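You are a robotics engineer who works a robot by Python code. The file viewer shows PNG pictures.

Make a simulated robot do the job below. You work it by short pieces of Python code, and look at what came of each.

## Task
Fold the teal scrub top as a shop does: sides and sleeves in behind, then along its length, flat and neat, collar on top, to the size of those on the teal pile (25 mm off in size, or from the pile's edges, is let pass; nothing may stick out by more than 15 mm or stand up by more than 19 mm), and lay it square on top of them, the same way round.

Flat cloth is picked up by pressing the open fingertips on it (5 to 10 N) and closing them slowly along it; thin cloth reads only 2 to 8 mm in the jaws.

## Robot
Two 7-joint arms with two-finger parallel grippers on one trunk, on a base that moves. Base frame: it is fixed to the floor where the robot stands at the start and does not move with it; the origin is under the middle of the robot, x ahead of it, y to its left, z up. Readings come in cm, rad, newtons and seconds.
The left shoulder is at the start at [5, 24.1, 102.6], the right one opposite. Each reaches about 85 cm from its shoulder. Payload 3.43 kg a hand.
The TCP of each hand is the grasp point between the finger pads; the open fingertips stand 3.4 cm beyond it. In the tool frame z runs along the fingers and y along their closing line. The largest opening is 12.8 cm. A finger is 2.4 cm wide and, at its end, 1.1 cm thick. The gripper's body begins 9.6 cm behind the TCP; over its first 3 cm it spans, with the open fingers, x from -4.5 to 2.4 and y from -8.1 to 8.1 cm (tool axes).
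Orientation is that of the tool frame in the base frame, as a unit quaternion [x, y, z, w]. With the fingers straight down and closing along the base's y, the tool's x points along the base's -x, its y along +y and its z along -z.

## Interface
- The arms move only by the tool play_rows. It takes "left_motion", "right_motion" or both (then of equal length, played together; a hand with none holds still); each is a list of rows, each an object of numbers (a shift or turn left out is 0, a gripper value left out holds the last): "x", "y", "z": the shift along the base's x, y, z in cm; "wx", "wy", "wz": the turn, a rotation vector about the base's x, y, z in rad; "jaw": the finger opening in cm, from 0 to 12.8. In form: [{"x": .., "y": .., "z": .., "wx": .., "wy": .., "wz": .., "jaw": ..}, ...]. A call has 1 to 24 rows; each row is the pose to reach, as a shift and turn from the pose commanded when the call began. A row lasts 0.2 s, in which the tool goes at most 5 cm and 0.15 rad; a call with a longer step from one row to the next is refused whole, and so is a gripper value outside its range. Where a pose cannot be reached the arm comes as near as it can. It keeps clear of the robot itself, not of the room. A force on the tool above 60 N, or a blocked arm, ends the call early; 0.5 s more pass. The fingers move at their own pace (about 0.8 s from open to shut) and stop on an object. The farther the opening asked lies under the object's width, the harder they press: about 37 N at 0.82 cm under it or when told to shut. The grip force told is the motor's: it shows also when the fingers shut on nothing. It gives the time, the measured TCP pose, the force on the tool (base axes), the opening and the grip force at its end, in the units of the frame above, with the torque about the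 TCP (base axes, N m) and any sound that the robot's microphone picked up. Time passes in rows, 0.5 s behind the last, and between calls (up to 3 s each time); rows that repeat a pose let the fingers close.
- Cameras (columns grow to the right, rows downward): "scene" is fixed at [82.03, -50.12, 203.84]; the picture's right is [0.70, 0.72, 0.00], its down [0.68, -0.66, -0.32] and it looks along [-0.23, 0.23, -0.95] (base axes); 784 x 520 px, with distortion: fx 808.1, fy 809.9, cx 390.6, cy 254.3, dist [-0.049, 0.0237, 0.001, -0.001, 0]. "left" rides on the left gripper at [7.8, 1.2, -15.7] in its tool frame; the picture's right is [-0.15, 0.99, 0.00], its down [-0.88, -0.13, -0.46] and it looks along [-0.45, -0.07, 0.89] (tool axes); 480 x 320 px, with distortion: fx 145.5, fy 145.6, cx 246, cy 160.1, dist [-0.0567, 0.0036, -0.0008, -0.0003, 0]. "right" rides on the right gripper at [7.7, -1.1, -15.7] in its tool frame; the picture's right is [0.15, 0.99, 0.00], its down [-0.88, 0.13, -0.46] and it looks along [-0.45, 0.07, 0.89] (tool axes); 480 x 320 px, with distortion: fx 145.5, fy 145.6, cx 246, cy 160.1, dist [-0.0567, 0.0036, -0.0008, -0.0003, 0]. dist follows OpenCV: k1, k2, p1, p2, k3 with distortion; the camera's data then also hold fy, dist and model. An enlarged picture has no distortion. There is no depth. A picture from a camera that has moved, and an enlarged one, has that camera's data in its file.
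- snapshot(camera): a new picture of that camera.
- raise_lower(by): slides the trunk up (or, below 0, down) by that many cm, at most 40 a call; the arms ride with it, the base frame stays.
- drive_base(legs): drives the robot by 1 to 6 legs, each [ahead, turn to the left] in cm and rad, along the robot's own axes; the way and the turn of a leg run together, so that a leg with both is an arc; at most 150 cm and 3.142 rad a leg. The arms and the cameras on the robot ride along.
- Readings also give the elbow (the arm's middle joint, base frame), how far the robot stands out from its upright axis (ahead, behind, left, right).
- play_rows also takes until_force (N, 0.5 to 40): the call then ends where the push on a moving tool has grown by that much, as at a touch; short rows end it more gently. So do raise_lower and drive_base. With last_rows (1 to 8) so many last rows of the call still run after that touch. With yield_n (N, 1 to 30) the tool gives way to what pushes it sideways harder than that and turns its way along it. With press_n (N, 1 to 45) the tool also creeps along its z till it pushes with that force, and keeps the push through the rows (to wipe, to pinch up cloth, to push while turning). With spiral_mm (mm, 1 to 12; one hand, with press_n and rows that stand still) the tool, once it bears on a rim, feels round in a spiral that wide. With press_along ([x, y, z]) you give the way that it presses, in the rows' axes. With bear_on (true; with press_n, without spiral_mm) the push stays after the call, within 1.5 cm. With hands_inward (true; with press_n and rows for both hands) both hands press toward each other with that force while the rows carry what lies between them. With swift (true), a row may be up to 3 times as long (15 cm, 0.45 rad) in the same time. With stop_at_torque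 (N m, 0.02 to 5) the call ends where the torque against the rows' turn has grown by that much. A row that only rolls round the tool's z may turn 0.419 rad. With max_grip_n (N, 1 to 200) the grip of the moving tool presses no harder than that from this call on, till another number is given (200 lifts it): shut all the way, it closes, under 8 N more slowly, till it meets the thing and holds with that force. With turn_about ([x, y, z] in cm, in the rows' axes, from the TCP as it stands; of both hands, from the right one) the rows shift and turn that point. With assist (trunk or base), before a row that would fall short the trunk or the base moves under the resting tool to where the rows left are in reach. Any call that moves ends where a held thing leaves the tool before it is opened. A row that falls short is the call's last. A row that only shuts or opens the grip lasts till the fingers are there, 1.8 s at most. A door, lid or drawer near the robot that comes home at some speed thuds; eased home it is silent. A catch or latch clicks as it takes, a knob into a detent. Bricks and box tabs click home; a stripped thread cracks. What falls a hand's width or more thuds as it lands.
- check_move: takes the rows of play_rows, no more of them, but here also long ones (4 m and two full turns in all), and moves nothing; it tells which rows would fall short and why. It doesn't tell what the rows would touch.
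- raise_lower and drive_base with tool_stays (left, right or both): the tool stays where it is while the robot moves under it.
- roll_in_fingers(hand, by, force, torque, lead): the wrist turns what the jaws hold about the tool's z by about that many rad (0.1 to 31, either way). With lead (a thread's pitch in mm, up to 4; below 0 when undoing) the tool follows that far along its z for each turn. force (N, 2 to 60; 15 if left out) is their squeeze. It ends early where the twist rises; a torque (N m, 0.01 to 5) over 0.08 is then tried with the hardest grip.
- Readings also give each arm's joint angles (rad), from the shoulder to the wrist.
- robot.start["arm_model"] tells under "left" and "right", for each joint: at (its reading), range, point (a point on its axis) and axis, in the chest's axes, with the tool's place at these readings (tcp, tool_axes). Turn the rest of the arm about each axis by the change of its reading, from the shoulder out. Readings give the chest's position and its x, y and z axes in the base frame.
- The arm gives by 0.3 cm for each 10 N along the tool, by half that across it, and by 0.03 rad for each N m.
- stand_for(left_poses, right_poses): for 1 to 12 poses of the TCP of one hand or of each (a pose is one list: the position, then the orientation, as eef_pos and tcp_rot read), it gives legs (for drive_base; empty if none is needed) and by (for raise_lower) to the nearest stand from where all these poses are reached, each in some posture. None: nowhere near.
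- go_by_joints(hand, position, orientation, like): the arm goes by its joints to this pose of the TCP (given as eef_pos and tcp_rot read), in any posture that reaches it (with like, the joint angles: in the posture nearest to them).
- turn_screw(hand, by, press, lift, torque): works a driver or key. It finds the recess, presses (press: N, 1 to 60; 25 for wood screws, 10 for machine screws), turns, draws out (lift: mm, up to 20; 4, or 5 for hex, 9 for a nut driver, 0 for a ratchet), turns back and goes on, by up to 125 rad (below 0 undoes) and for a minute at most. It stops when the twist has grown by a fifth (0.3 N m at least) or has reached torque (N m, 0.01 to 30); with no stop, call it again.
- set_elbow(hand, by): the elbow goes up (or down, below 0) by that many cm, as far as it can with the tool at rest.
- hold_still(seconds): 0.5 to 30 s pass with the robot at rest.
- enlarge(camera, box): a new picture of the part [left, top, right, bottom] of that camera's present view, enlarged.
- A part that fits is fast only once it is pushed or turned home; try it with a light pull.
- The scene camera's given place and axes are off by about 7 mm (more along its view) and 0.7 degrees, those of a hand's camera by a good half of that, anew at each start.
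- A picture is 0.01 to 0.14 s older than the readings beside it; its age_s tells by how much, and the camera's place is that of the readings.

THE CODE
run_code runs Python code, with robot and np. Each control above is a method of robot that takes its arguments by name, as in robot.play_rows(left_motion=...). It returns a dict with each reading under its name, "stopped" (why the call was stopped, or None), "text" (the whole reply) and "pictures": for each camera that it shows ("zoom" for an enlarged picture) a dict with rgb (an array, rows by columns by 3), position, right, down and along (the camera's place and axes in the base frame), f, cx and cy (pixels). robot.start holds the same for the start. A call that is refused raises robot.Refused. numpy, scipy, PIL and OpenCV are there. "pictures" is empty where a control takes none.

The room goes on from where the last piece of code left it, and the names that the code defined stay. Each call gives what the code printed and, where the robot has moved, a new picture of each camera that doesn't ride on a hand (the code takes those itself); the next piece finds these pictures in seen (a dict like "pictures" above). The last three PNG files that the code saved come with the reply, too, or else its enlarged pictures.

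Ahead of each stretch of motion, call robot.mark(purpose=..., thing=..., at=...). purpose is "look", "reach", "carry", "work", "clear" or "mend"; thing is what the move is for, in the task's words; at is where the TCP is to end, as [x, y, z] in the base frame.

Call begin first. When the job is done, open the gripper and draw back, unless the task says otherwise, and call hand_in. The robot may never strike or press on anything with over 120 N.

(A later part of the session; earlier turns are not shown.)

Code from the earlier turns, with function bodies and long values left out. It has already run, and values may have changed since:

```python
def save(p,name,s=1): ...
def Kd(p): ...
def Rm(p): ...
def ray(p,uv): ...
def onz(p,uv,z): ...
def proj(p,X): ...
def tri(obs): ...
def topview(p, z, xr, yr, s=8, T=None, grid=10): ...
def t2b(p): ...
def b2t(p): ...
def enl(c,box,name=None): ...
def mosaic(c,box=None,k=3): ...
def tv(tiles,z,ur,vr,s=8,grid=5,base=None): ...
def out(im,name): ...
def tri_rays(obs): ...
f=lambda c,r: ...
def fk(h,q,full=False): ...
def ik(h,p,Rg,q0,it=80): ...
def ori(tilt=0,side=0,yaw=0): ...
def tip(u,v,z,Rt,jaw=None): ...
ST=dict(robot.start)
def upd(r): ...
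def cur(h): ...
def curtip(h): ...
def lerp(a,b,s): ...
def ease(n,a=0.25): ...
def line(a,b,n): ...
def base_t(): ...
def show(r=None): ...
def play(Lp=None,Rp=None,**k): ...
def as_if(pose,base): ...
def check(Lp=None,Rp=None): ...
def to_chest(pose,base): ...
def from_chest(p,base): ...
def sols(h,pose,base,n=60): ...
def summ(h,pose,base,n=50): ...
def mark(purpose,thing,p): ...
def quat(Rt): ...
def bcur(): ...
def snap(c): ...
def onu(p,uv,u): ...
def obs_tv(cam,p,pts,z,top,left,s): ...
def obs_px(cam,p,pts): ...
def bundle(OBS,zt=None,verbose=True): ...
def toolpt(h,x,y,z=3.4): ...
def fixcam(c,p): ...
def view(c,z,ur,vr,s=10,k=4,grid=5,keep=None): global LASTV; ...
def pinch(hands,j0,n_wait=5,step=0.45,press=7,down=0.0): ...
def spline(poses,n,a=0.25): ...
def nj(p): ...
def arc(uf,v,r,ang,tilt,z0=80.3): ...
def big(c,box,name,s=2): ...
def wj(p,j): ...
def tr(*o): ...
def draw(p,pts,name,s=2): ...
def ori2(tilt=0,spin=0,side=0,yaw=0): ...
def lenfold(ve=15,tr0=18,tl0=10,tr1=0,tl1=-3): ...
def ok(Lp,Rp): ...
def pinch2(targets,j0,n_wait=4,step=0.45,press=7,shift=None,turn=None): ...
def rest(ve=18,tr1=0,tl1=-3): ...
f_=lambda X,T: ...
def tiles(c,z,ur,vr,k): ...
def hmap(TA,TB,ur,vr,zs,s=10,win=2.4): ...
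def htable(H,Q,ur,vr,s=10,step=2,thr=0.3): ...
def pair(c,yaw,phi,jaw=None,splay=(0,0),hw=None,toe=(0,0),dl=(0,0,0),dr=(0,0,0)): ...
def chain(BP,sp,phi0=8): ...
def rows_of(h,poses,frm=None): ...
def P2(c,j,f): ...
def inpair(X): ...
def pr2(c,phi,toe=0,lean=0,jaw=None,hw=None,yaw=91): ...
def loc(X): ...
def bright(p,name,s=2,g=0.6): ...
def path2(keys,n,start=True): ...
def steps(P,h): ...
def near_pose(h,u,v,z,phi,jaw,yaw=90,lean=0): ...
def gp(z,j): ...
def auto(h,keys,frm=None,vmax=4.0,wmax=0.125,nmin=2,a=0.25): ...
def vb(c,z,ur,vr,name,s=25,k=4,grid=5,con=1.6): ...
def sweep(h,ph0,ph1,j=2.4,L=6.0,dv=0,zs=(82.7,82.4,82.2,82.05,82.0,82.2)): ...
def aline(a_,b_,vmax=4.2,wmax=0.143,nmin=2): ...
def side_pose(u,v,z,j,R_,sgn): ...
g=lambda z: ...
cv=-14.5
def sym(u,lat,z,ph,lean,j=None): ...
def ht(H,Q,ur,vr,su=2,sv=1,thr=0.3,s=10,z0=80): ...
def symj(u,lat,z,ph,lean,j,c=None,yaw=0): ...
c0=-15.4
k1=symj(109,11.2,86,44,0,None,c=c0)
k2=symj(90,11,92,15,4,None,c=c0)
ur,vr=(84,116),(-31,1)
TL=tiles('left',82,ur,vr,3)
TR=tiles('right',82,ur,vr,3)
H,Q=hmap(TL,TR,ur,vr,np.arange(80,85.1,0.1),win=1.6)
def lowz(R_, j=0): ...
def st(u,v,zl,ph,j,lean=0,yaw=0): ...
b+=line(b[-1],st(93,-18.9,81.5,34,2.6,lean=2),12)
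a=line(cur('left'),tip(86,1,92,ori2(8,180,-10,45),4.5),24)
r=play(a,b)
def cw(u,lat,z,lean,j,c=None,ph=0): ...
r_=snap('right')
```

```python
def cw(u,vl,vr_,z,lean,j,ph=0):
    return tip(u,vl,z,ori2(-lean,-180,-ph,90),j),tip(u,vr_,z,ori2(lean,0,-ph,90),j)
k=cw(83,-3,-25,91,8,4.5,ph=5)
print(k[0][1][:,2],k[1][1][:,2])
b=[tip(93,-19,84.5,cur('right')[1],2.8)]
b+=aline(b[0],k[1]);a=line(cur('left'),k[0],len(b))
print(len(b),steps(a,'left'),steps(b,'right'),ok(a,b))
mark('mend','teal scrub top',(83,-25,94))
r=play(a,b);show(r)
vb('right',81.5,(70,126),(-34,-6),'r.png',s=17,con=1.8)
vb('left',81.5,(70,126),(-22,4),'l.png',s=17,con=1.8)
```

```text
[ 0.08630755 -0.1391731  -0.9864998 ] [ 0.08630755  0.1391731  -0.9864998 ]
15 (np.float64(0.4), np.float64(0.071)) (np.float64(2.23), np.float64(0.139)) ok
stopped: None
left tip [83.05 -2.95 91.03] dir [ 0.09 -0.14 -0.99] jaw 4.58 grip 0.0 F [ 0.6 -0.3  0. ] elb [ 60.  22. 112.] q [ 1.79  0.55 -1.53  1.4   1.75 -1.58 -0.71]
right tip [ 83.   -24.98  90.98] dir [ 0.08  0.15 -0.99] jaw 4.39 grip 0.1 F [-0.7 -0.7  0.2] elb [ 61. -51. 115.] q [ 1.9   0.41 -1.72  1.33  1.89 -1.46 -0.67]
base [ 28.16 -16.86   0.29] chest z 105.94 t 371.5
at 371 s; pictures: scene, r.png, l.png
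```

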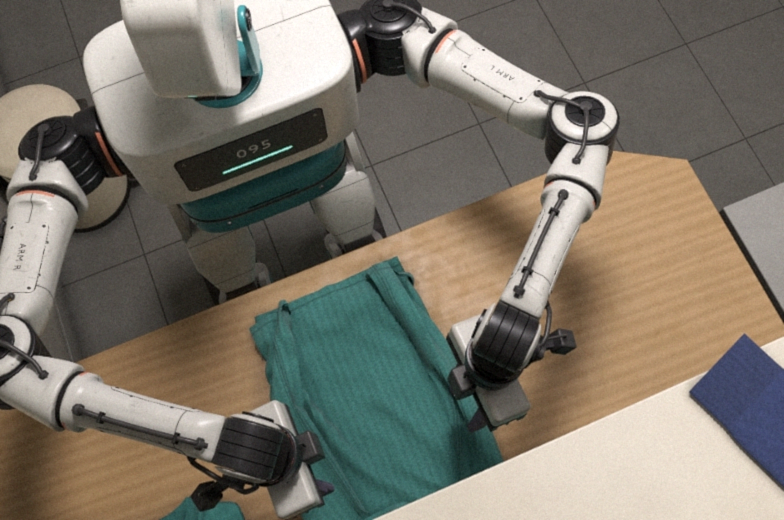

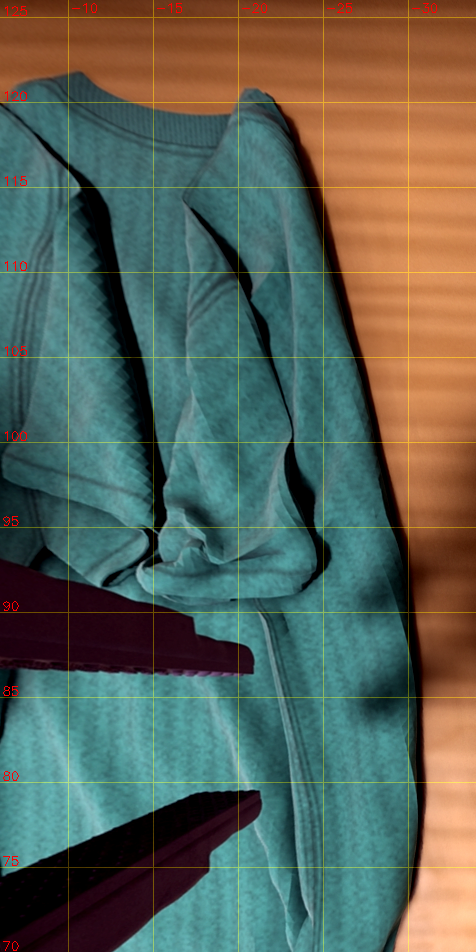

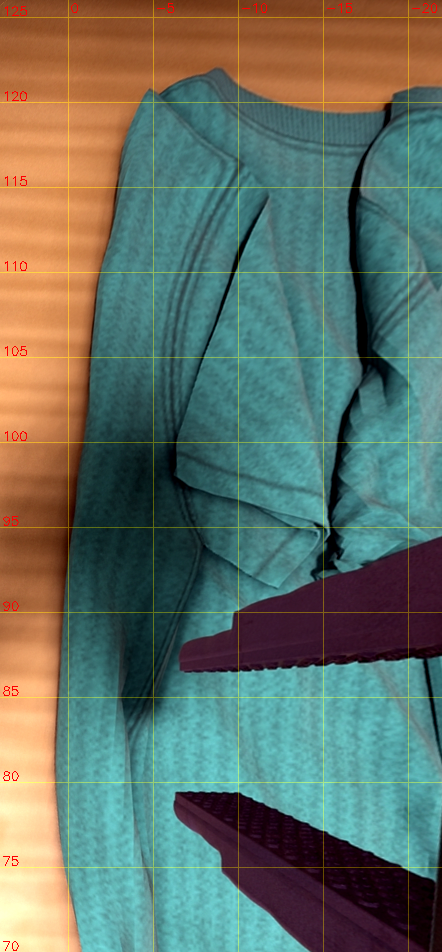

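```python
vb('right',82,(86,106),(-30,-10),'r.png',s=45,con=2,grid=2)
pr_=enl('right',(120,130,250,215));bright(pr_,'r2.png',2.2,0.7)
pl=enl('left',(250,150,370,225));bright(pl,'l.png',2.2,0.7)
```

```text
at 371 s; pictures: r.png, r2.png, l.png
```

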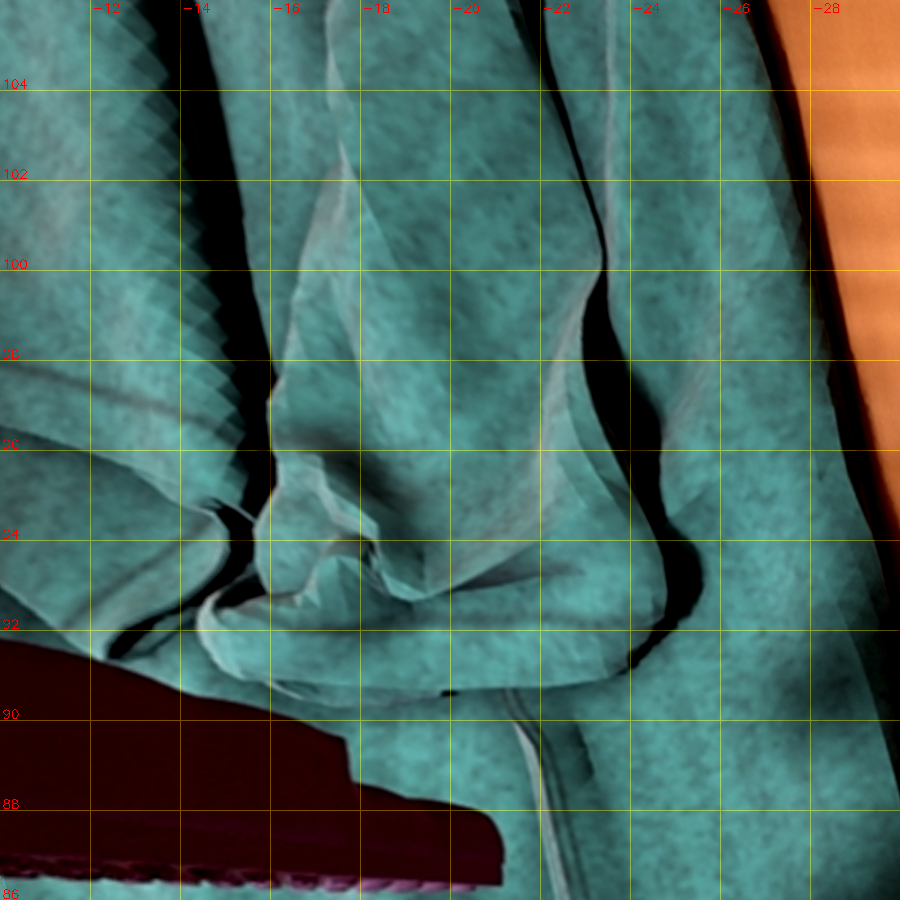

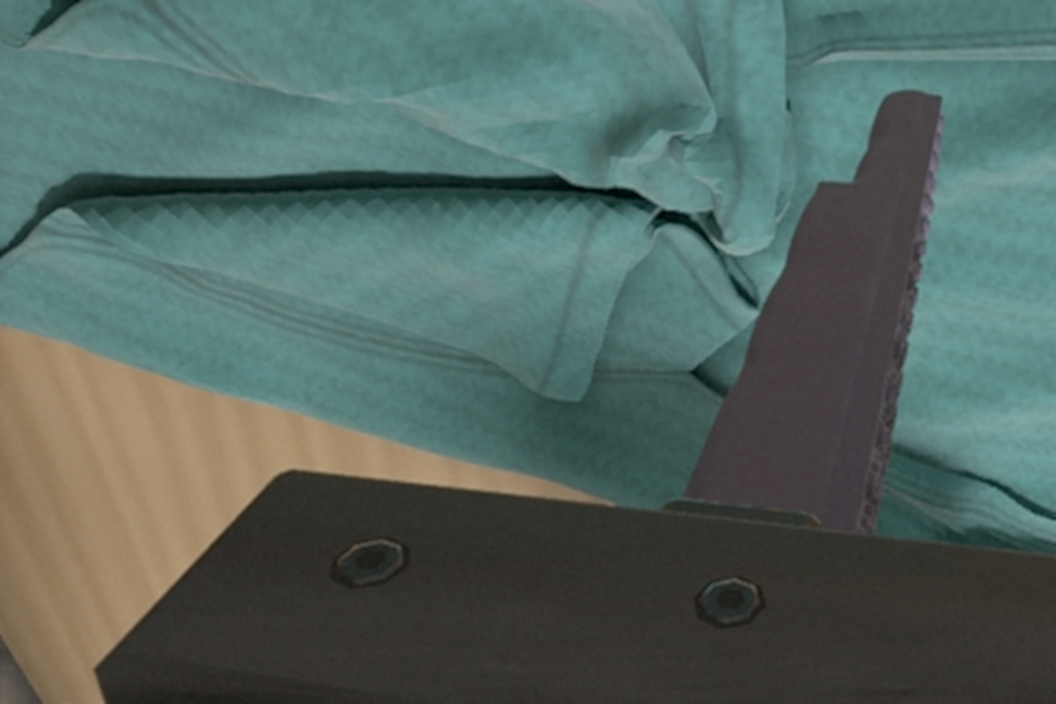

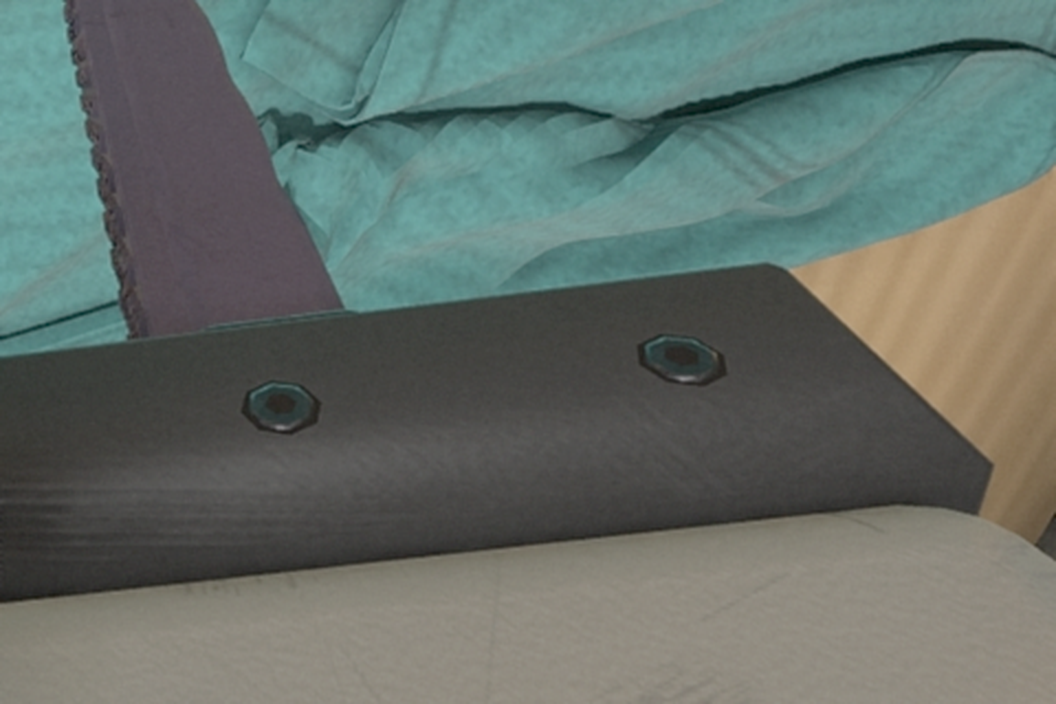

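```python
j0=4.7;far=np.array([94.4,-21.9,0])
Rg=ori2(4,90,3,0);yv=Rg[:,1]*np.sign(Rg[0,1])
g=lambda z,j:tip(*(far+[0,0,z]-yv*j/2),Rg,j)
P=auto('right',[g(86,j0),g(81.8,j0)],vmax=3.2)
print(len(P),ok(None,P),(P[-1][0]+3.4*Rg[:,2]).round(2))
mark('mend','teal scrub top',(94.2,-22,85))
r=play(None,P);show(r)
pr_=enl('right',(170,90,330,200));bright(pr_,'r.png',2.2,0.7)
```

```text
11 ok [ 92.06 -21.89  81.64]
stopped: None
left tip [83.   -2.94 91.01] dir [ 0.09 -0.14 -0.99] jaw 4.58 grip 0.0 F [ 0.4 -0.5 -0.3] elb [ 60.  22. 112.] q [ 1.79  0.55 -1.53  1.4   1.75 -1.58 -0.71]
right tip [ 92.06 -21.89  81.62] dir [ 0.07  0.05 -1.  ] jaw 4.69 grip 0.1 F [-0.4 -0.5  0.6] elb [ 64. -38. 108.] q [ 1.66 -0.03 -1.74  0.56  1.77 -1.47 -0.99]
base [ 28.16 -16.86   0.29] chest z 105.94 t 374.0
at 374 s; pictures: scene, r.png
```

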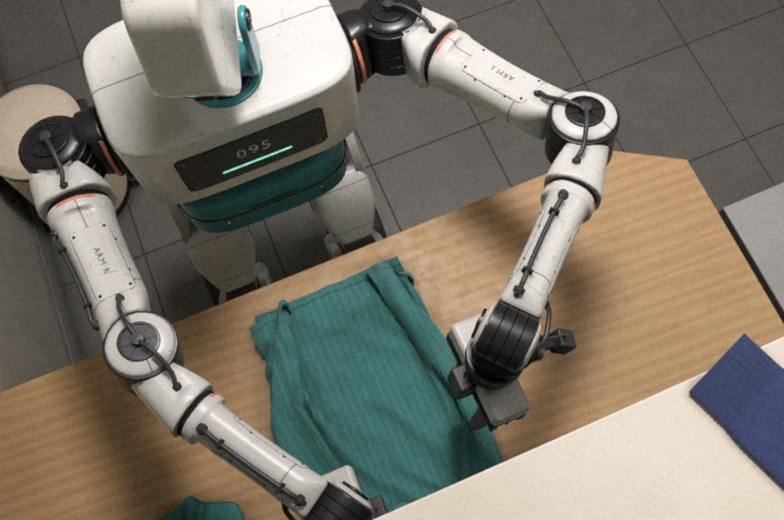

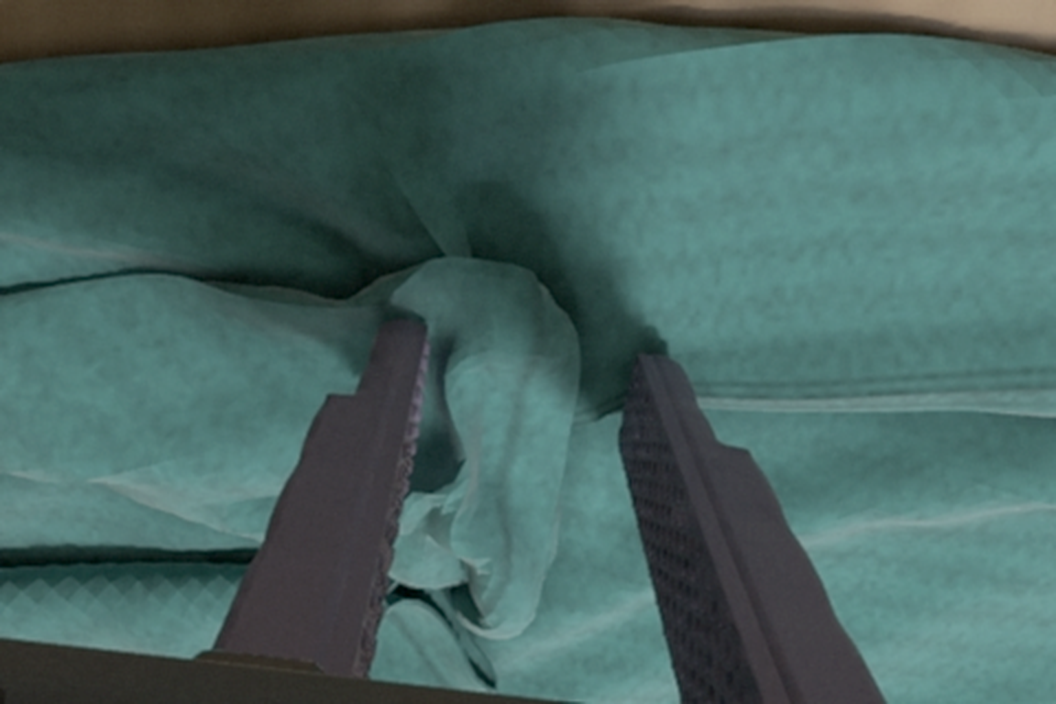

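```python
P=[g(81.75,j) for j in (4.1,3.5,2.9,2.3,1.7,1.1,0.5,0,0,0)]
r=play(None,P);show(r)
if ST['right_grip_width']>0.15:
    P=spline([nj(cur('right')),tip(96,-23.5,89,ori2(15,98,5,0)),tip(102,-33,96,ori2(32,122,6,0)),tip(106,-43.5,92.5,ori2(42,140,6,0))],22)
    print(steps(P,'right'),ok(None,P))
    if ok(None,P)=='ok':
        mark('mend','teal scrub top',(103.7,-44,95))
        r=play(None,P);show(r)
r_=snap('right');bright(r_,'r.png',2,0.7)
l=snap('left');bright(l,'l.png',2,0.7)
```

```text
stopped: None
left tip [83.   -2.94 91.01] dir [ 0.09 -0.14 -0.99] jaw 4.58 grip 0.2 F [ 0.6  0.4 -0.3] elb [ 60.  22. 112.] q [ 1.79  0.55 -1.53  1.4   1.75 -1.58 -0.71]
right tip [ 93.4  -21.9   81.68] dir [ 0.07  0.05 -1.  ] jaw 1.09 grip 1.2 F [-0.1 -0.5  0.2] elb [ 62. -31. 107.] q [ 1.62 -0.26 -1.83  0.05  1.87 -1.52 -1.25]
base [ 28.16 -16.86   0.29] chest z 105.95 t 375.7
(np.float64(2.68), np.float64(0.106)) ok
stopped: None
left tip [83.   -2.95 91.01] dir [ 0.09 -0.14 -0.99] jaw 4.58 grip 0.0 F [ 0.1 -0.2 -1. ] elb [ 60.  22. 112.] q [ 1.79  0.55 -1.53  1.4   1.75 -1.58 -0.71]
right tip [106.02 -43.5   92.47] dir [ 0.67  0.08 -0.74] jaw 1.08 grip 0.1 F [-0.9 -0.8  0.5] elb [ 60. -56. 111.] q [ 1.79  0.57 -1.78  1.01  1.51 -0.89 -1.9 ]
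base [ 28.16 -16.86   0.29] chest z 106.0 t 380.3
at 381 s; pictures: scene, r.png, l.png
```

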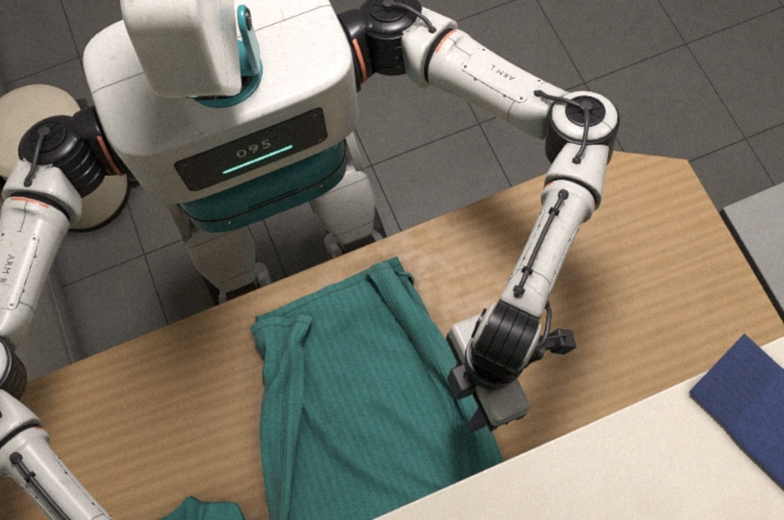

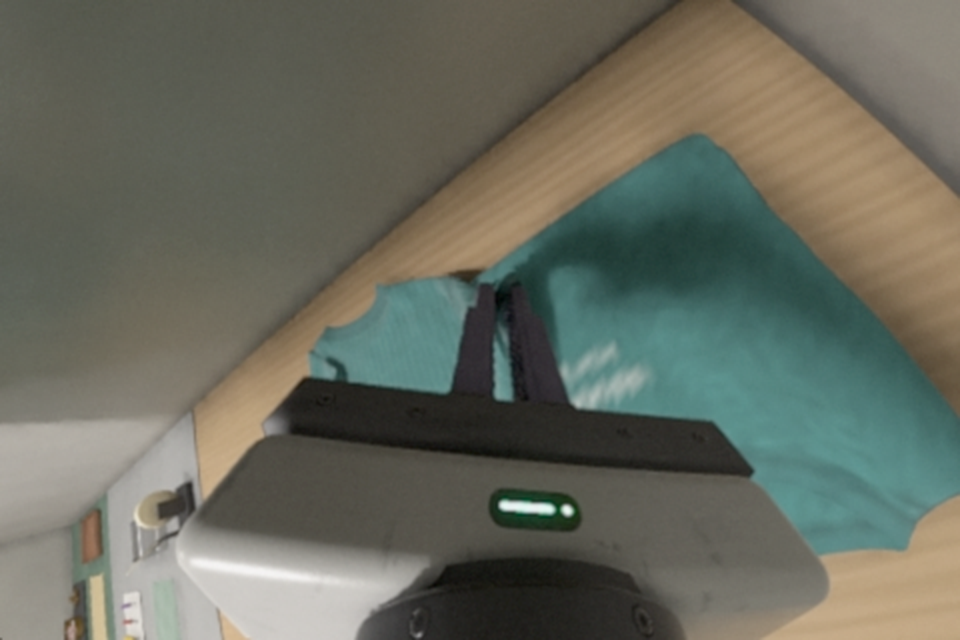

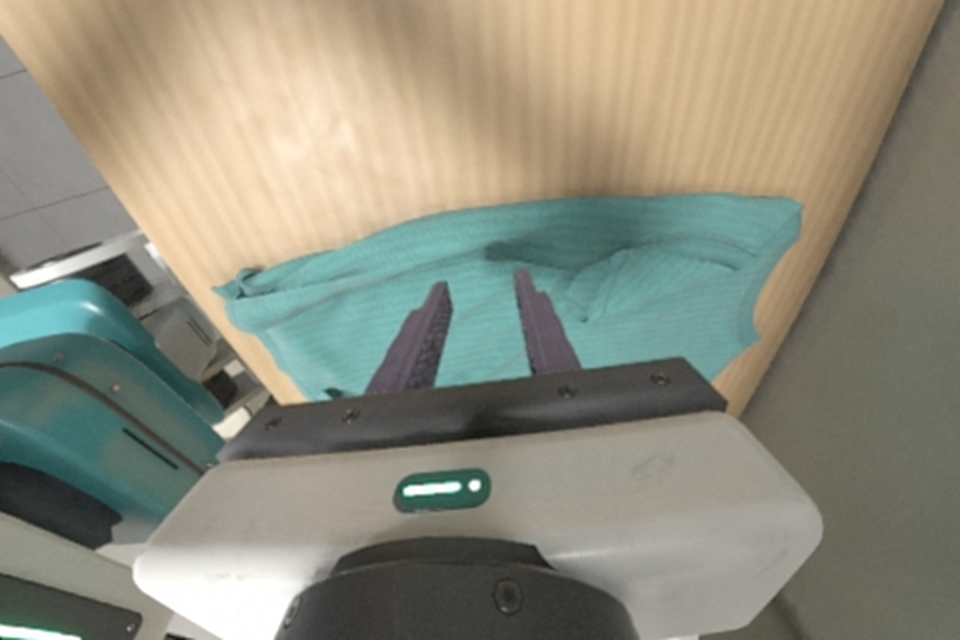

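```python
pr_=enl('right',(180,100,320,210));bright(pr_,'r.png',2.2,0.7)
vb('scene',81,(50,92),(-44,4),'s.png',s=20,k=4,con=1.7)
pl=enl('left',(270,100,420,215));bright(pl,'l.png',2.2,0.7)
```

```text
at 381 s; pictures: r.png, s.png, l.png
```

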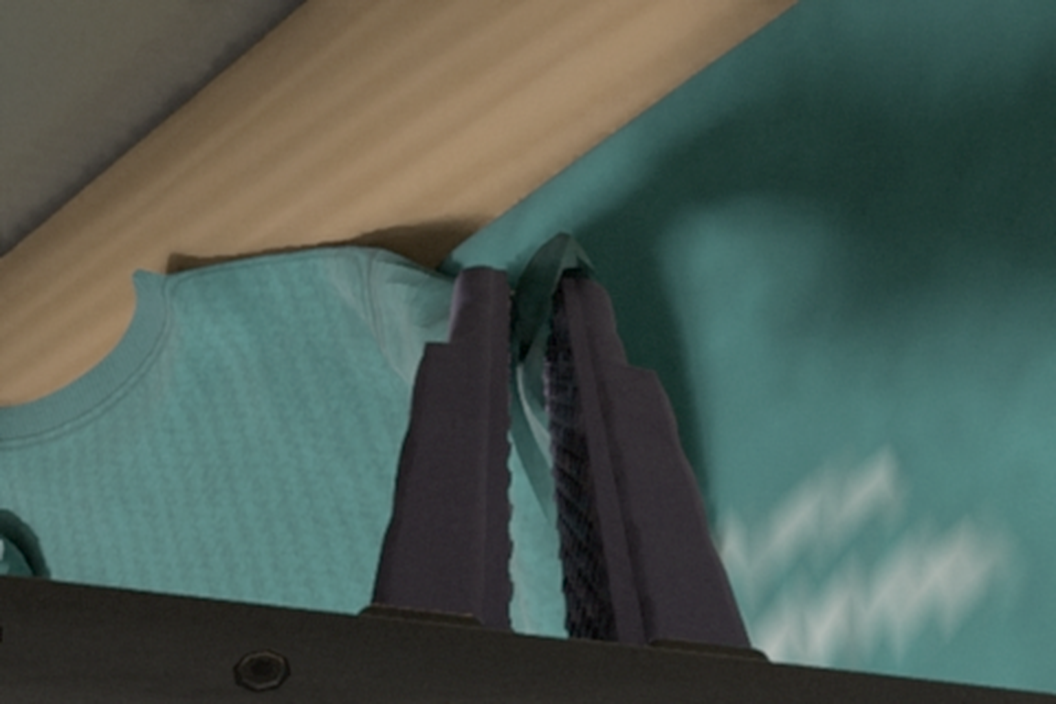

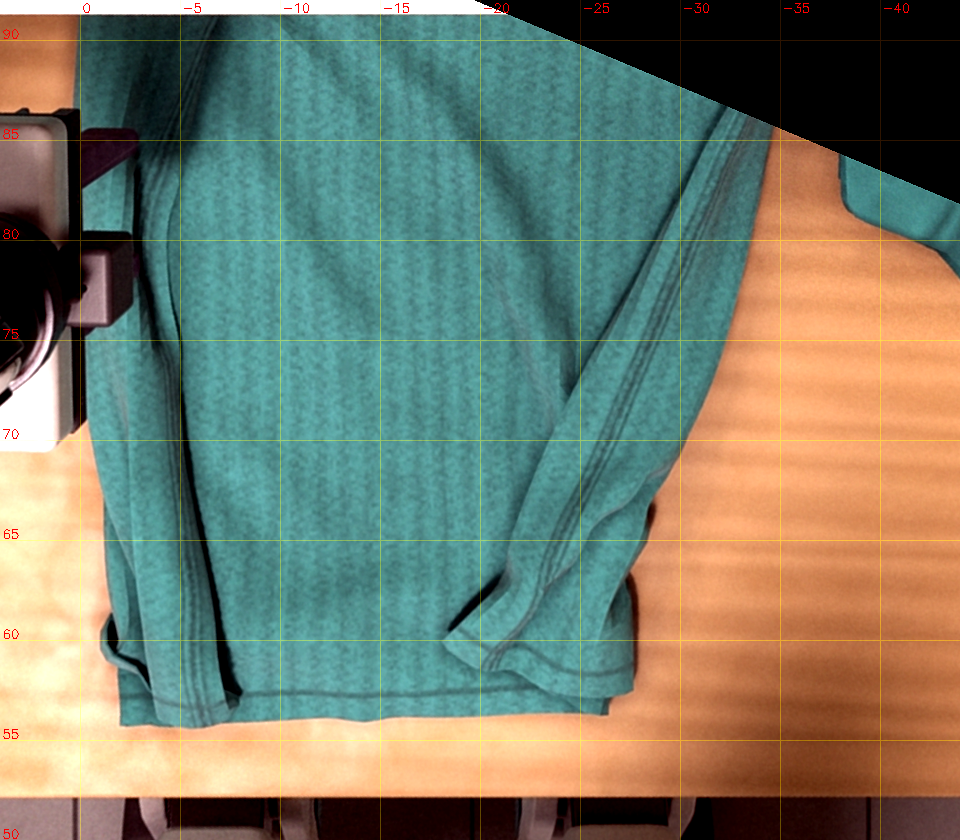

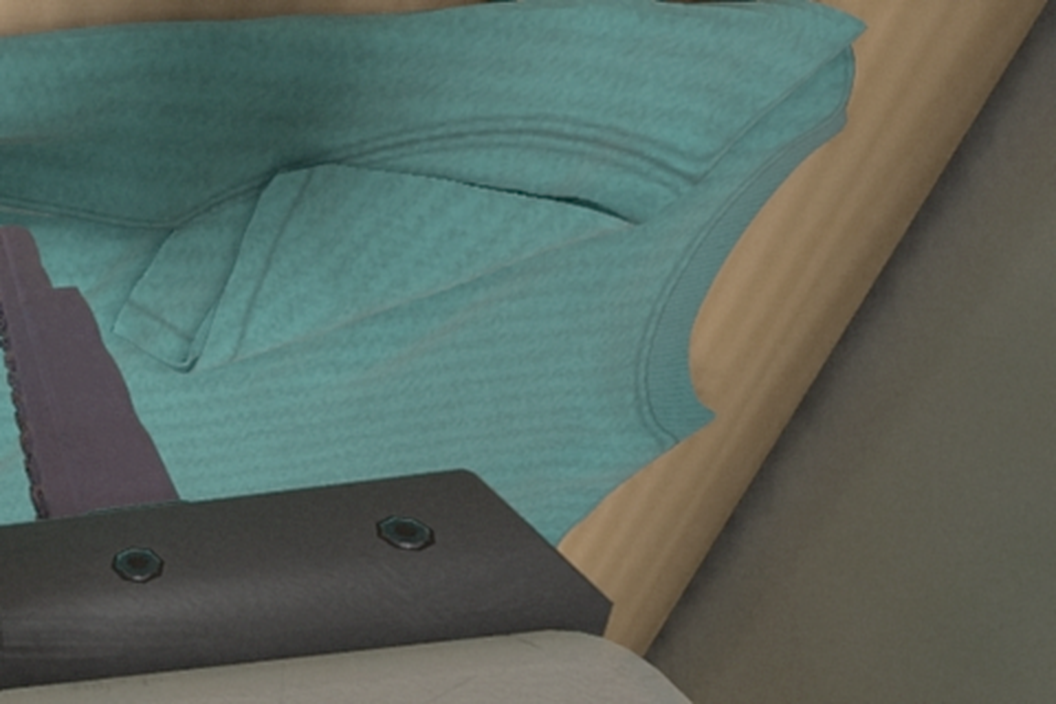

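```python
c=cur('right')
r=play(None,[wj(c,0)]*3);print(ST['right_grip_width'],ST['right_finger_force'])
P=spline([nj(cur('right')),tip(106.3,-32.5,98.8,ori2(48,165,6,0)),tip(106.3,-20.5,97,ori2(48,188,10,0)),tip(106.3,-11.2,84.6,ori2(47,202,12,0))],24)
print(steps(P,'right'),ok(None,P))
assert ok(None,P)=='ok' and ST['right_grip_width']>0.12
mark('mend','teal scrub top',(104,-12,87))
r=play(None,P);show(r)
r_=snap('right');bright(r_,'r.png',2,0.7)
vb('right',81.3,(90,128),(-36,2),'r2.png',s=22,con=1.8)
vb('scene',81,(50,92),(-38,4),'s.png',s=20,k=4,con=1.7)
```

```text
0.34 36.5
(np.float64(2.57), np.float64(0.073)) ok
stopped: None
left tip [83.   -2.94 91.01] dir [ 0.09 -0.14 -0.99] jaw 4.58 grip 0.0 F [ 0.3 -0.1 -0.7] elb [ 60.  22. 112.] q [ 1.79  0.55 -1.53  1.4   1.75 -1.58 -0.71]
right tip [106.26 -11.2   84.59] dir [ 0.73  0.14 -0.67] jaw 0.33 grip 37.1 F [-1.6 -1.2  0.8] elb [ 63. -34. 107.] q [ 1.63 -0.17 -1.94  0.61  1.3  -0.74 -2.37]
base [ 28.16 -16.86   0.29] chest z 105.93 t 387.2
at 387 s; pictures: scene, r.png, r2.png, s.png
```

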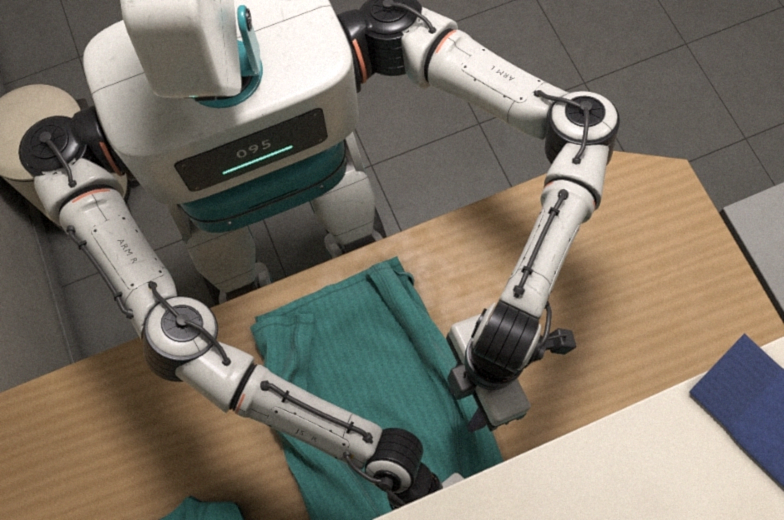

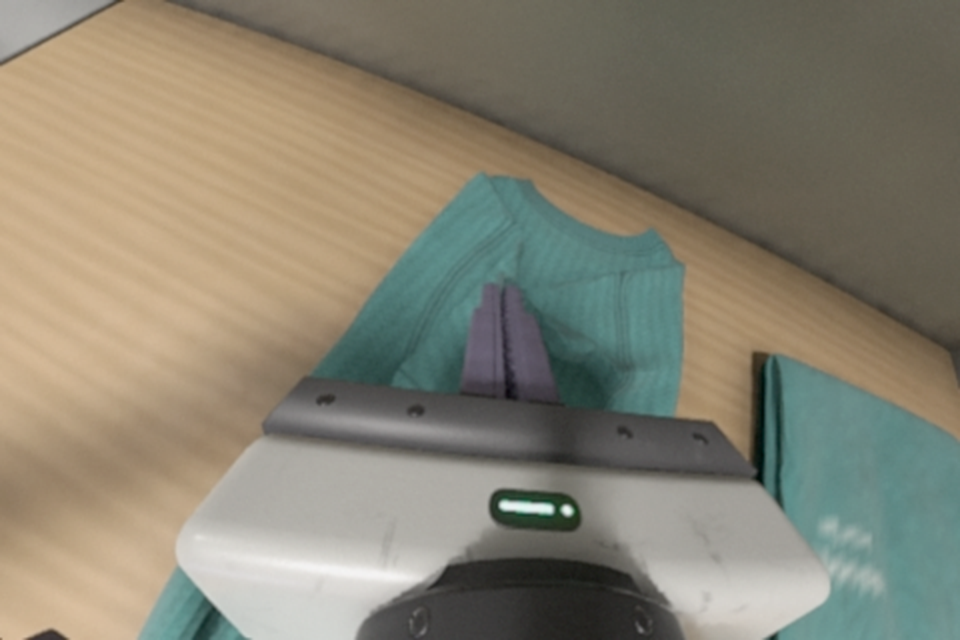

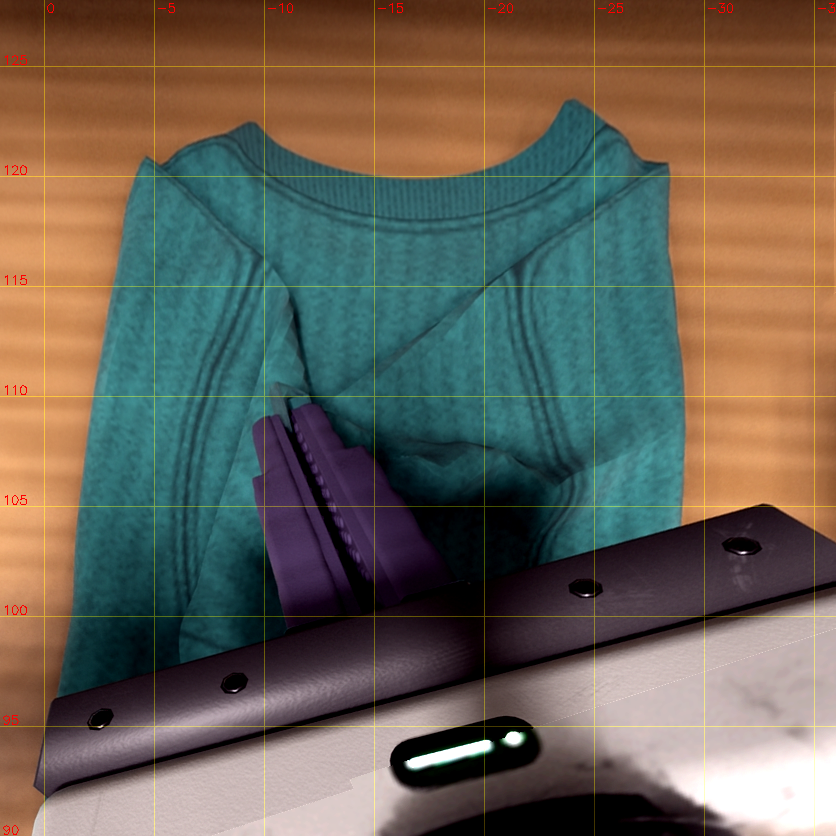

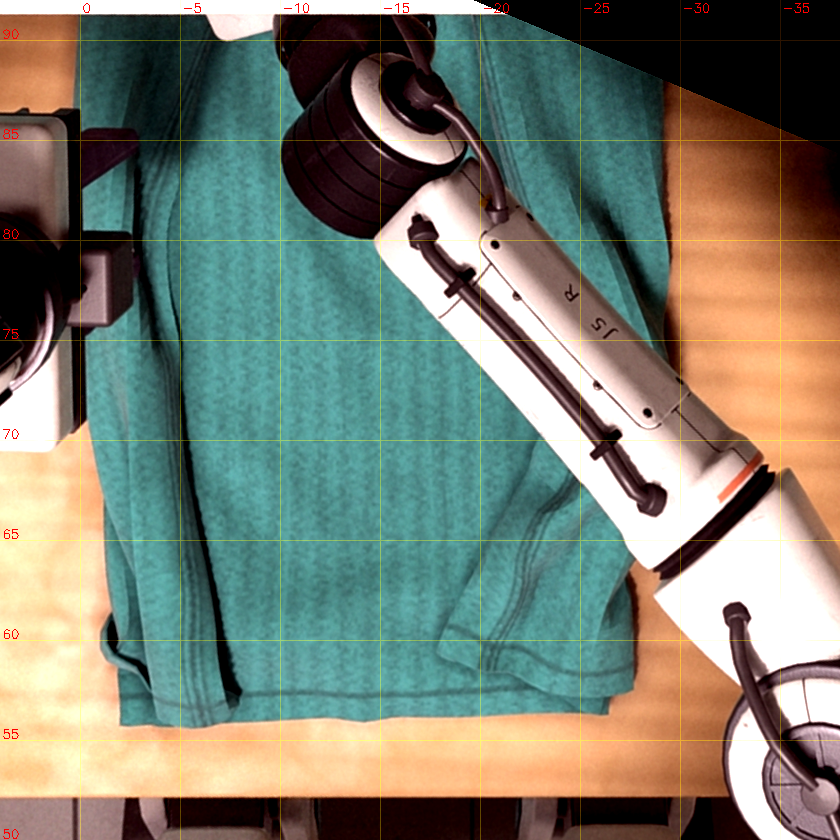

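```python
Rr=cur('right')[1]
p1=tip(105.3,-11.0,83.5,Rr)
P=line(nj(cur('right')),p1,3)+[tip(105.1,-10.6,83.5,Rr,1.6),tip(104.9,-10.2,83.5,Rr,2.6),tip(104.9,-10.2,83.6,Rr,2.8),tip(104.6,-10.2,84.2,Rr,2.8)]
P+=auto('right',[tip(101,-13,90,ori2(42,195,10,0),3),tip(87,-22,93,ori2(14,180,6,0),3.5)],frm=P[-1],vmax=4,wmax=0.14)
print(len(P),steps(P,'right'),ok(None,P))
mark('mend','teal scrub top',(86,-22.3,96))
r=play(None,P);show(r)
vb('right',81.3,(84,128),(-36,2),'r2.png',s=22,con=1.8)
ur,vr=(86,122),(-31,1)
TL=tiles('left',82,ur,vr,3);TR=tiles('right',82,ur,vr,3)
H,Q=hmap(TL,TR,ur,vr,np.arange(80,85.1,0.1),win=1.6);ht(H,Q,ur,vr,sv=1.5)
vb('scene',81,(50,92),(-38,4),'s.png',s=20,k=4,con=1.7)
```

```text
19 (np.float64(3.81), np.float64(0.133)) ok
stopped: None
left tip [83.01 -2.95 91.02] dir [ 0.09 -0.14 -0.99] jaw 4.58 grip 0.0 F [ 1.  -0.4 -0.3] elb [ 60.  22. 112.] q [ 1.79  0.55 -1.53  1.4   1.75 -1.58 -0.71]
right tip [ 86.99 -22.05  93.06] dir [ 0.24  0.1  -0.96] jaw 3.52 grip 0.0 F [0.4 1.2 0.5] elb [ 61. -48. 117.] q [ 1.95  0.3  -1.75  1.26  1.8  -1.39 -2.17]
base [ 28.16 -16.86   0.29] chest z 105.91 t 391.5
        0.5  -1.0  -2.5  -4.0  -5.5  -7.0  -8.5 -10.0 -11.5 -13.0 -14.5 -16.0 -17.5 -19.0 -20.5 -22.0 -23.5 -25.0 -26.5 -28.0 -29.5
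  121     .     .     .     .     .     .     .     .     .     .     .     .     .     .     .     .     .     .     .     .     .
  119     .     .     .     .     .     .     .     .     .     .     .     .     .     .     .     .     .     .     .     .     .
  117     .     .     .     .     .     .     .     .     .     .     .     .     .     .     .   1.0     .     .     .     .   1.0
  115   1.9   1.3     .     .     .     .     .     .     .     .     .     .     .     .     .     .     .   0.0   0.0     .     .
  113   2.4   0.0     .     .     .   0.9   0.9     .     .   1.9   0.5   0.6   1.5   1.6     .   1.0   1.0   1.1     .     .     .
  111   0.1   0.3     .   1.2   0.9   0.9   0.2   3.0     .   4.2   1.8   1.7     .   0.9   0.9   0.9   0.9     .     .     .     .
  109   0.1   0.4   0.0   1.1   0.8   0.8   3.6     .     .   2.5     .   3.1   3.1   2.1   3.8   0.9   0.9     .   0.3     .     .
  107   0.2   0.4   0.2   1.1   0.9   0.8     .     .     .   3.3   2.8   2.8   2.9   2.2   2.3   2.3     .   1.0   0.0     .   3.0
  105   0.3   0.5   2.9   1.2   0.8   4.5     .     .   2.0   1.1   1.4   1.3   0.0   1.0   2.4   2.3   2.6   0.9     .     .     .
  103   0.2   0.6   2.6   1.2   0.9   1.3   1.3   2.4   1.2   3.2   1.8   2.6     .   0.9   0.9   0.9   0.9   0.8     .     .     .
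  101   0.3   0.3   1.8   1.5   1.0   1.2   1.3   1.4   2.5   2.7     .   2.0   1.9     .   0.9   0.9   1.8   0.6     .     .     .
   99   0.2   0.3   1.7   1.5   1.6   1.7   1.6   1.5   1.6   2.6   2.3   2.1     .   2.4     .   0.9   1.6   0.4     .     .   1.4
   97   0.5   0.5   1.7   1.3   1.6   1.4   1.2   1.3   1.4   1.7   1.8     .   3.0   2.7   2.6   2.6   1.5   0.2   3.7   2.4   2.4
   95   0.6   0.6   1.6   1.4   1.2   1.0   1.1   1.1   1.2   1.1   1.7   0.9   1.6   2.9     .   2.5   1.3   0.0     .     .     .
   93   0.5   2.7   1.5   1.3   1.3   1.0   1.1   1.2   1.3   1.3   1.5   0.4   3.1   1.1     .   2.1   2.0   0.9     .     .   1.4
   91   0.6   2.6   1.5   1.1   1.1   1.4   1.7     .     .     .     .     .     .   5.0   5.0   1.6   1.6     .     .     .     .
   89   0.7   2.5   2.1   2.3   1.3   1.3     .     .     .     .     .     .     .   4.5   4.4   2.4     .     .     .     .   0.5
   87   4.0   2.6   2.7   2.7   0.2     .     .     .     .     .     .     .     .     .   1.3   2.2     .     .     .     .     .
at 391 s; pictures: scene, r2.png, s.png
```

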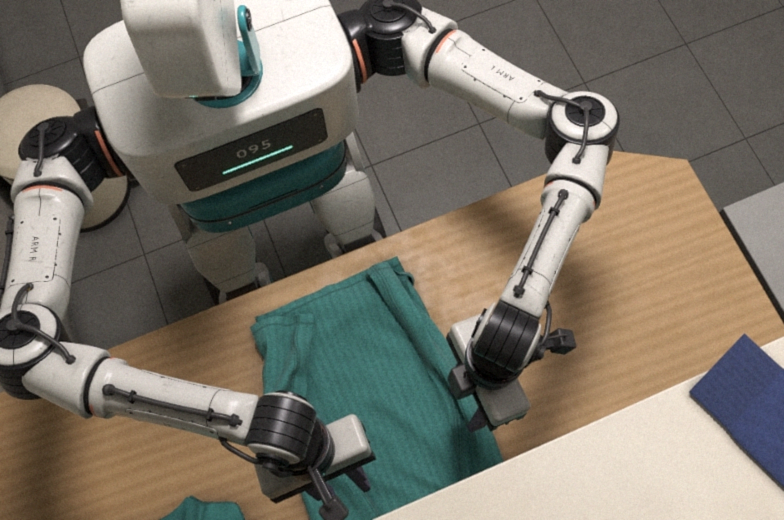

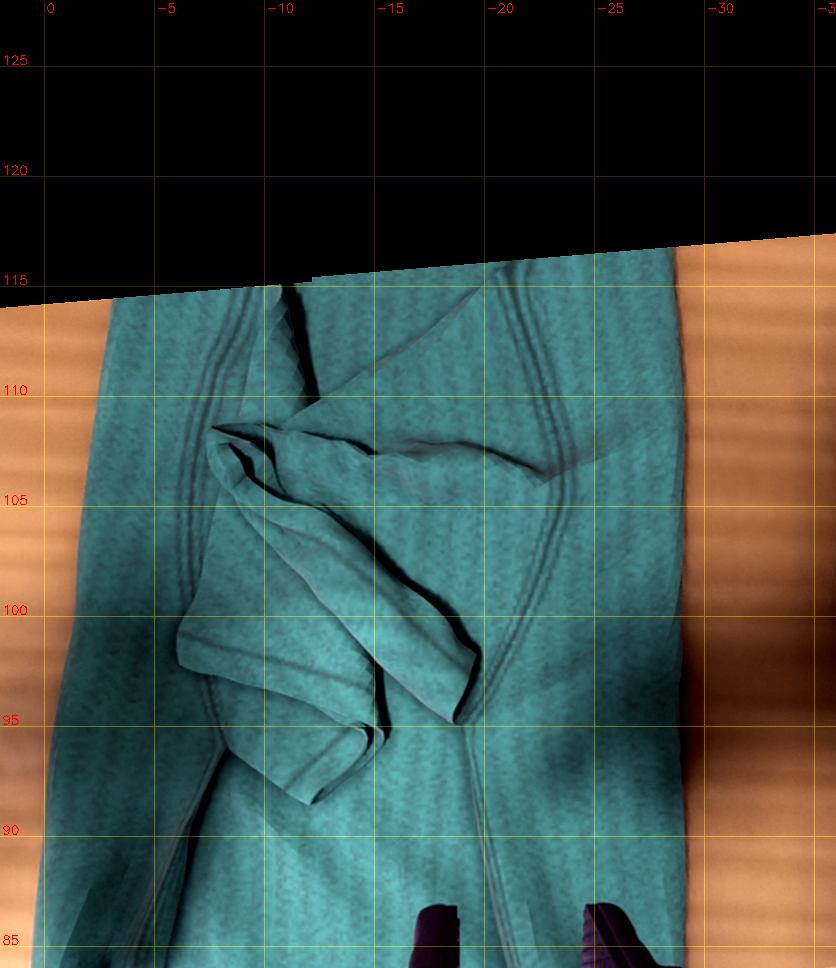

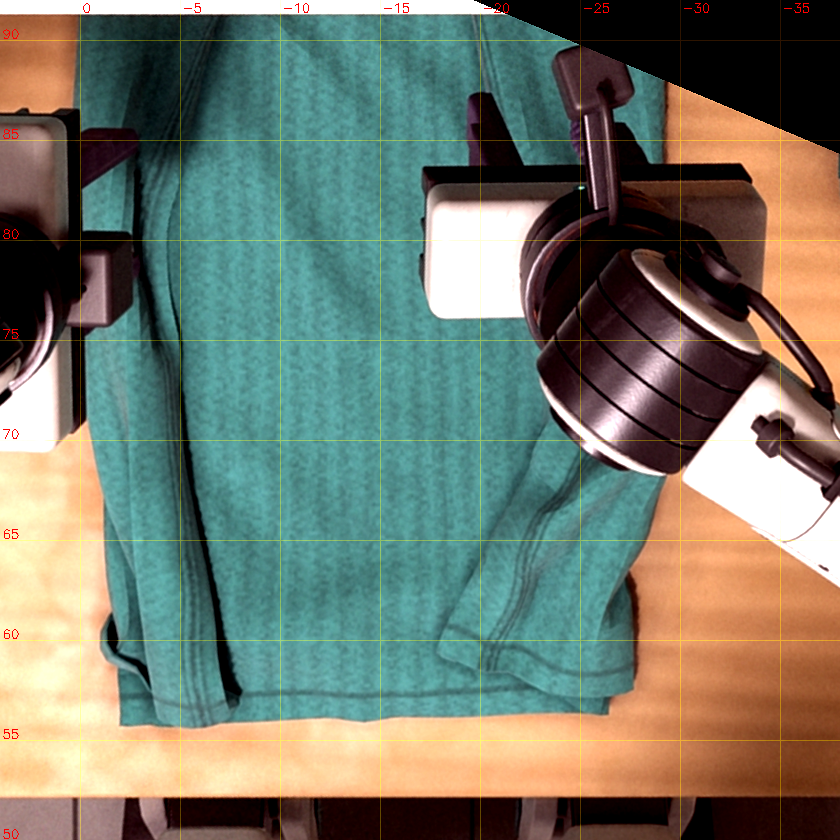

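```python
nv=np.array([-0.69,0.72,0]);E=np.array([103.0,-14.7,0])
Rp=ori2(50,180,0,44);lz=lowz(Rp,0)
def pd(s,zl): return tip(*(E+nv*(s-1.25)+np.array([0.72,0.69,0])*0.9+[0,0,zl+lz]),Rp,0.3)
P=auto('right',[pd(-1.5,86.5),pd(-1.0,82.3)],wmax=0.14)
P2=[pd(s,z) for s,z in [(-0.6,82.05),(0.3,82.1),(1.5,82.35),(3,82.7),(4.5,82.8),(6,82.7),(7.3,82.6),(8.3,82.8),(8.8,84.5)]]
print(len(P),steps(P+P2,'right'),ok(None,P),ok(None,P2))
```

```text
24 (np.float64(2.65), np.float64(0.134)) r:row 9, 10, 11, 12, 13, 14, 15, 16, 17, 18, 19, 20, 21, 22, 23, 24 (row 9: j r:row 1, 2, 3, 4, 5 (row 1: joint 7 at its end; short by 3.7
at 391 s; pictures: scene
```

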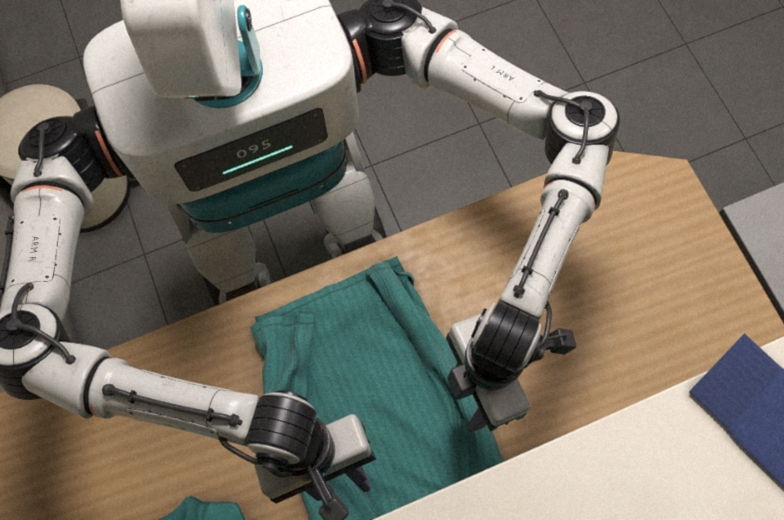

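```python
Rp=ori2(46,180,0,15);lz=lowz(Rp,0);fw_=np.array([np.cos(np.radians(15)),np.sin(np.radians(15)),0])
def pd(s,zl): return tip(*(E+nv*(s-1.3)+fw_*0.7+[0,0,zl+lz]),Rp,0.3)
P=aline(cur('right'),pd(-1.5,85.5))
P+=[pd(s,z) for s,z in [(-1.2,83.5),(-0.9,82.3),(-0.6,82.05),(0.3,82.1),(1.5,82.35),(3,82.7),(4.5,82.8),(6,82.7),(7.3,82.6),(8.3,82.8),(8.8,84.5)]]
print(len(P),steps(P,'right'),ok(None,P))
assert ok(None,P)=='ok'
mark('mend','teal scrub top',(95,-10,87))
r=play(None,P);show(r)
P=aline(cur('right'),tip(90,-20,92,ori2(22,180,6,0),0.3))
r=play(None,P)
vb('right',81.5,(86,124),(-32,2),'r2.png',s=24,con=1.8)
ur,vr=(90,114),(-26,-4)
TL=tiles('left',82,ur,vr,3);TR=tiles('right',82,ur,vr,3)
H,Q=hmap(TL,TR,ur,vr,np.arange(80,85.1,0.1),win=1.6);ht(H,Q,ur,vr,sv=1.5)
pl=enl('left',(270,100,400,200));bright(pl,'l.png',2.2,0.7)
```

```text
17 (np.float64(3.84), np.float64(0.119)) ok
stopped: None
left tip [83.   -2.95 91.  ] dir [ 0.09 -0.14 -0.99] jaw 4.58 grip 0.1 F [ 1.1 -0.2 -0.5] elb [ 60.  22. 112.] q [ 1.79  0.55 -1.53  1.4   1.75 -1.58 -0.71]
right tip [98.49 -9.08 85.38] dir [ 0.7   0.18 -0.69] jaw 0.23 grip 0.1 F [-0.9 -0.4 -0.7] elb [ 64. -39. 111.] q [ 1.76 -0.02 -1.95  1.12  1.16 -0.85 -1.97]
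base [ 28.16 -16.86   0.29] chest z 105.86 t 395.3
       -4.5  -6.0  -7.5  -9.0 -10.5 -12.0 -13.5 -15.0 -16.5 -18.0 -19.5 -21.0 -22.5 -24.0 -25.5
  113   1.3   0.9   0.9   0.8     .     .   4.0   0.5   1.7   1.5   1.5   1.0   1.0   1.1   1.1
  111   1.0   0.8   0.9   3.8     .   1.8   4.4   1.8   1.7   1.0   0.9   0.9   0.9   0.9   0.8
  109   0.9   0.8   0.8   3.7   2.2   2.5   2.5   1.5   3.2   2.1   2.1   3.0   0.9   0.9     .
  107   1.0   0.8   3.5   3.6   3.6     .   3.3   3.1   3.0   2.1   2.4   2.4     .   1.0   0.0
  105   1.0   1.7   3.5   3.5     .   2.8   2.6   0.0   1.3   3.0   1.1   2.4   2.6   2.6   0.9
  103   1.1   4.4   2.0   0.1   2.3   2.3   2.3   0.0   1.2   1.0   0.9   0.9   0.9   0.8   0.7
  101   1.2   1.3   3.2   3.8   2.2   2.5   2.5   2.2   1.1   1.0   0.9   0.9   0.9   1.9   0.5
   99   4.4   1.7   1.7   1.6   0.3   2.7   2.5   2.4   2.1   0.9   0.9   1.0   0.9   1.6   0.4
   97   1.2   1.6   1.4   1.3   1.3   2.8   2.4   2.3   0.2   2.2   1.1   1.1   2.7   1.5   0.2
   95   1.3   1.2   1.0   1.1   1.1   2.0   4.7     .   1.9   2.1   1.5   1.5   2.5     .     .
   93   1.3   1.3   1.2   1.2   1.3   1.3   1.3     .   3.2     .     .     .   2.1   0.9     .
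   91   1.2   1.2   1.5   1.0     .     .     .     .     .     .   4.3   4.4     .   0.4     .
at 397 s; pictures: scene, r2.png, l.png
```

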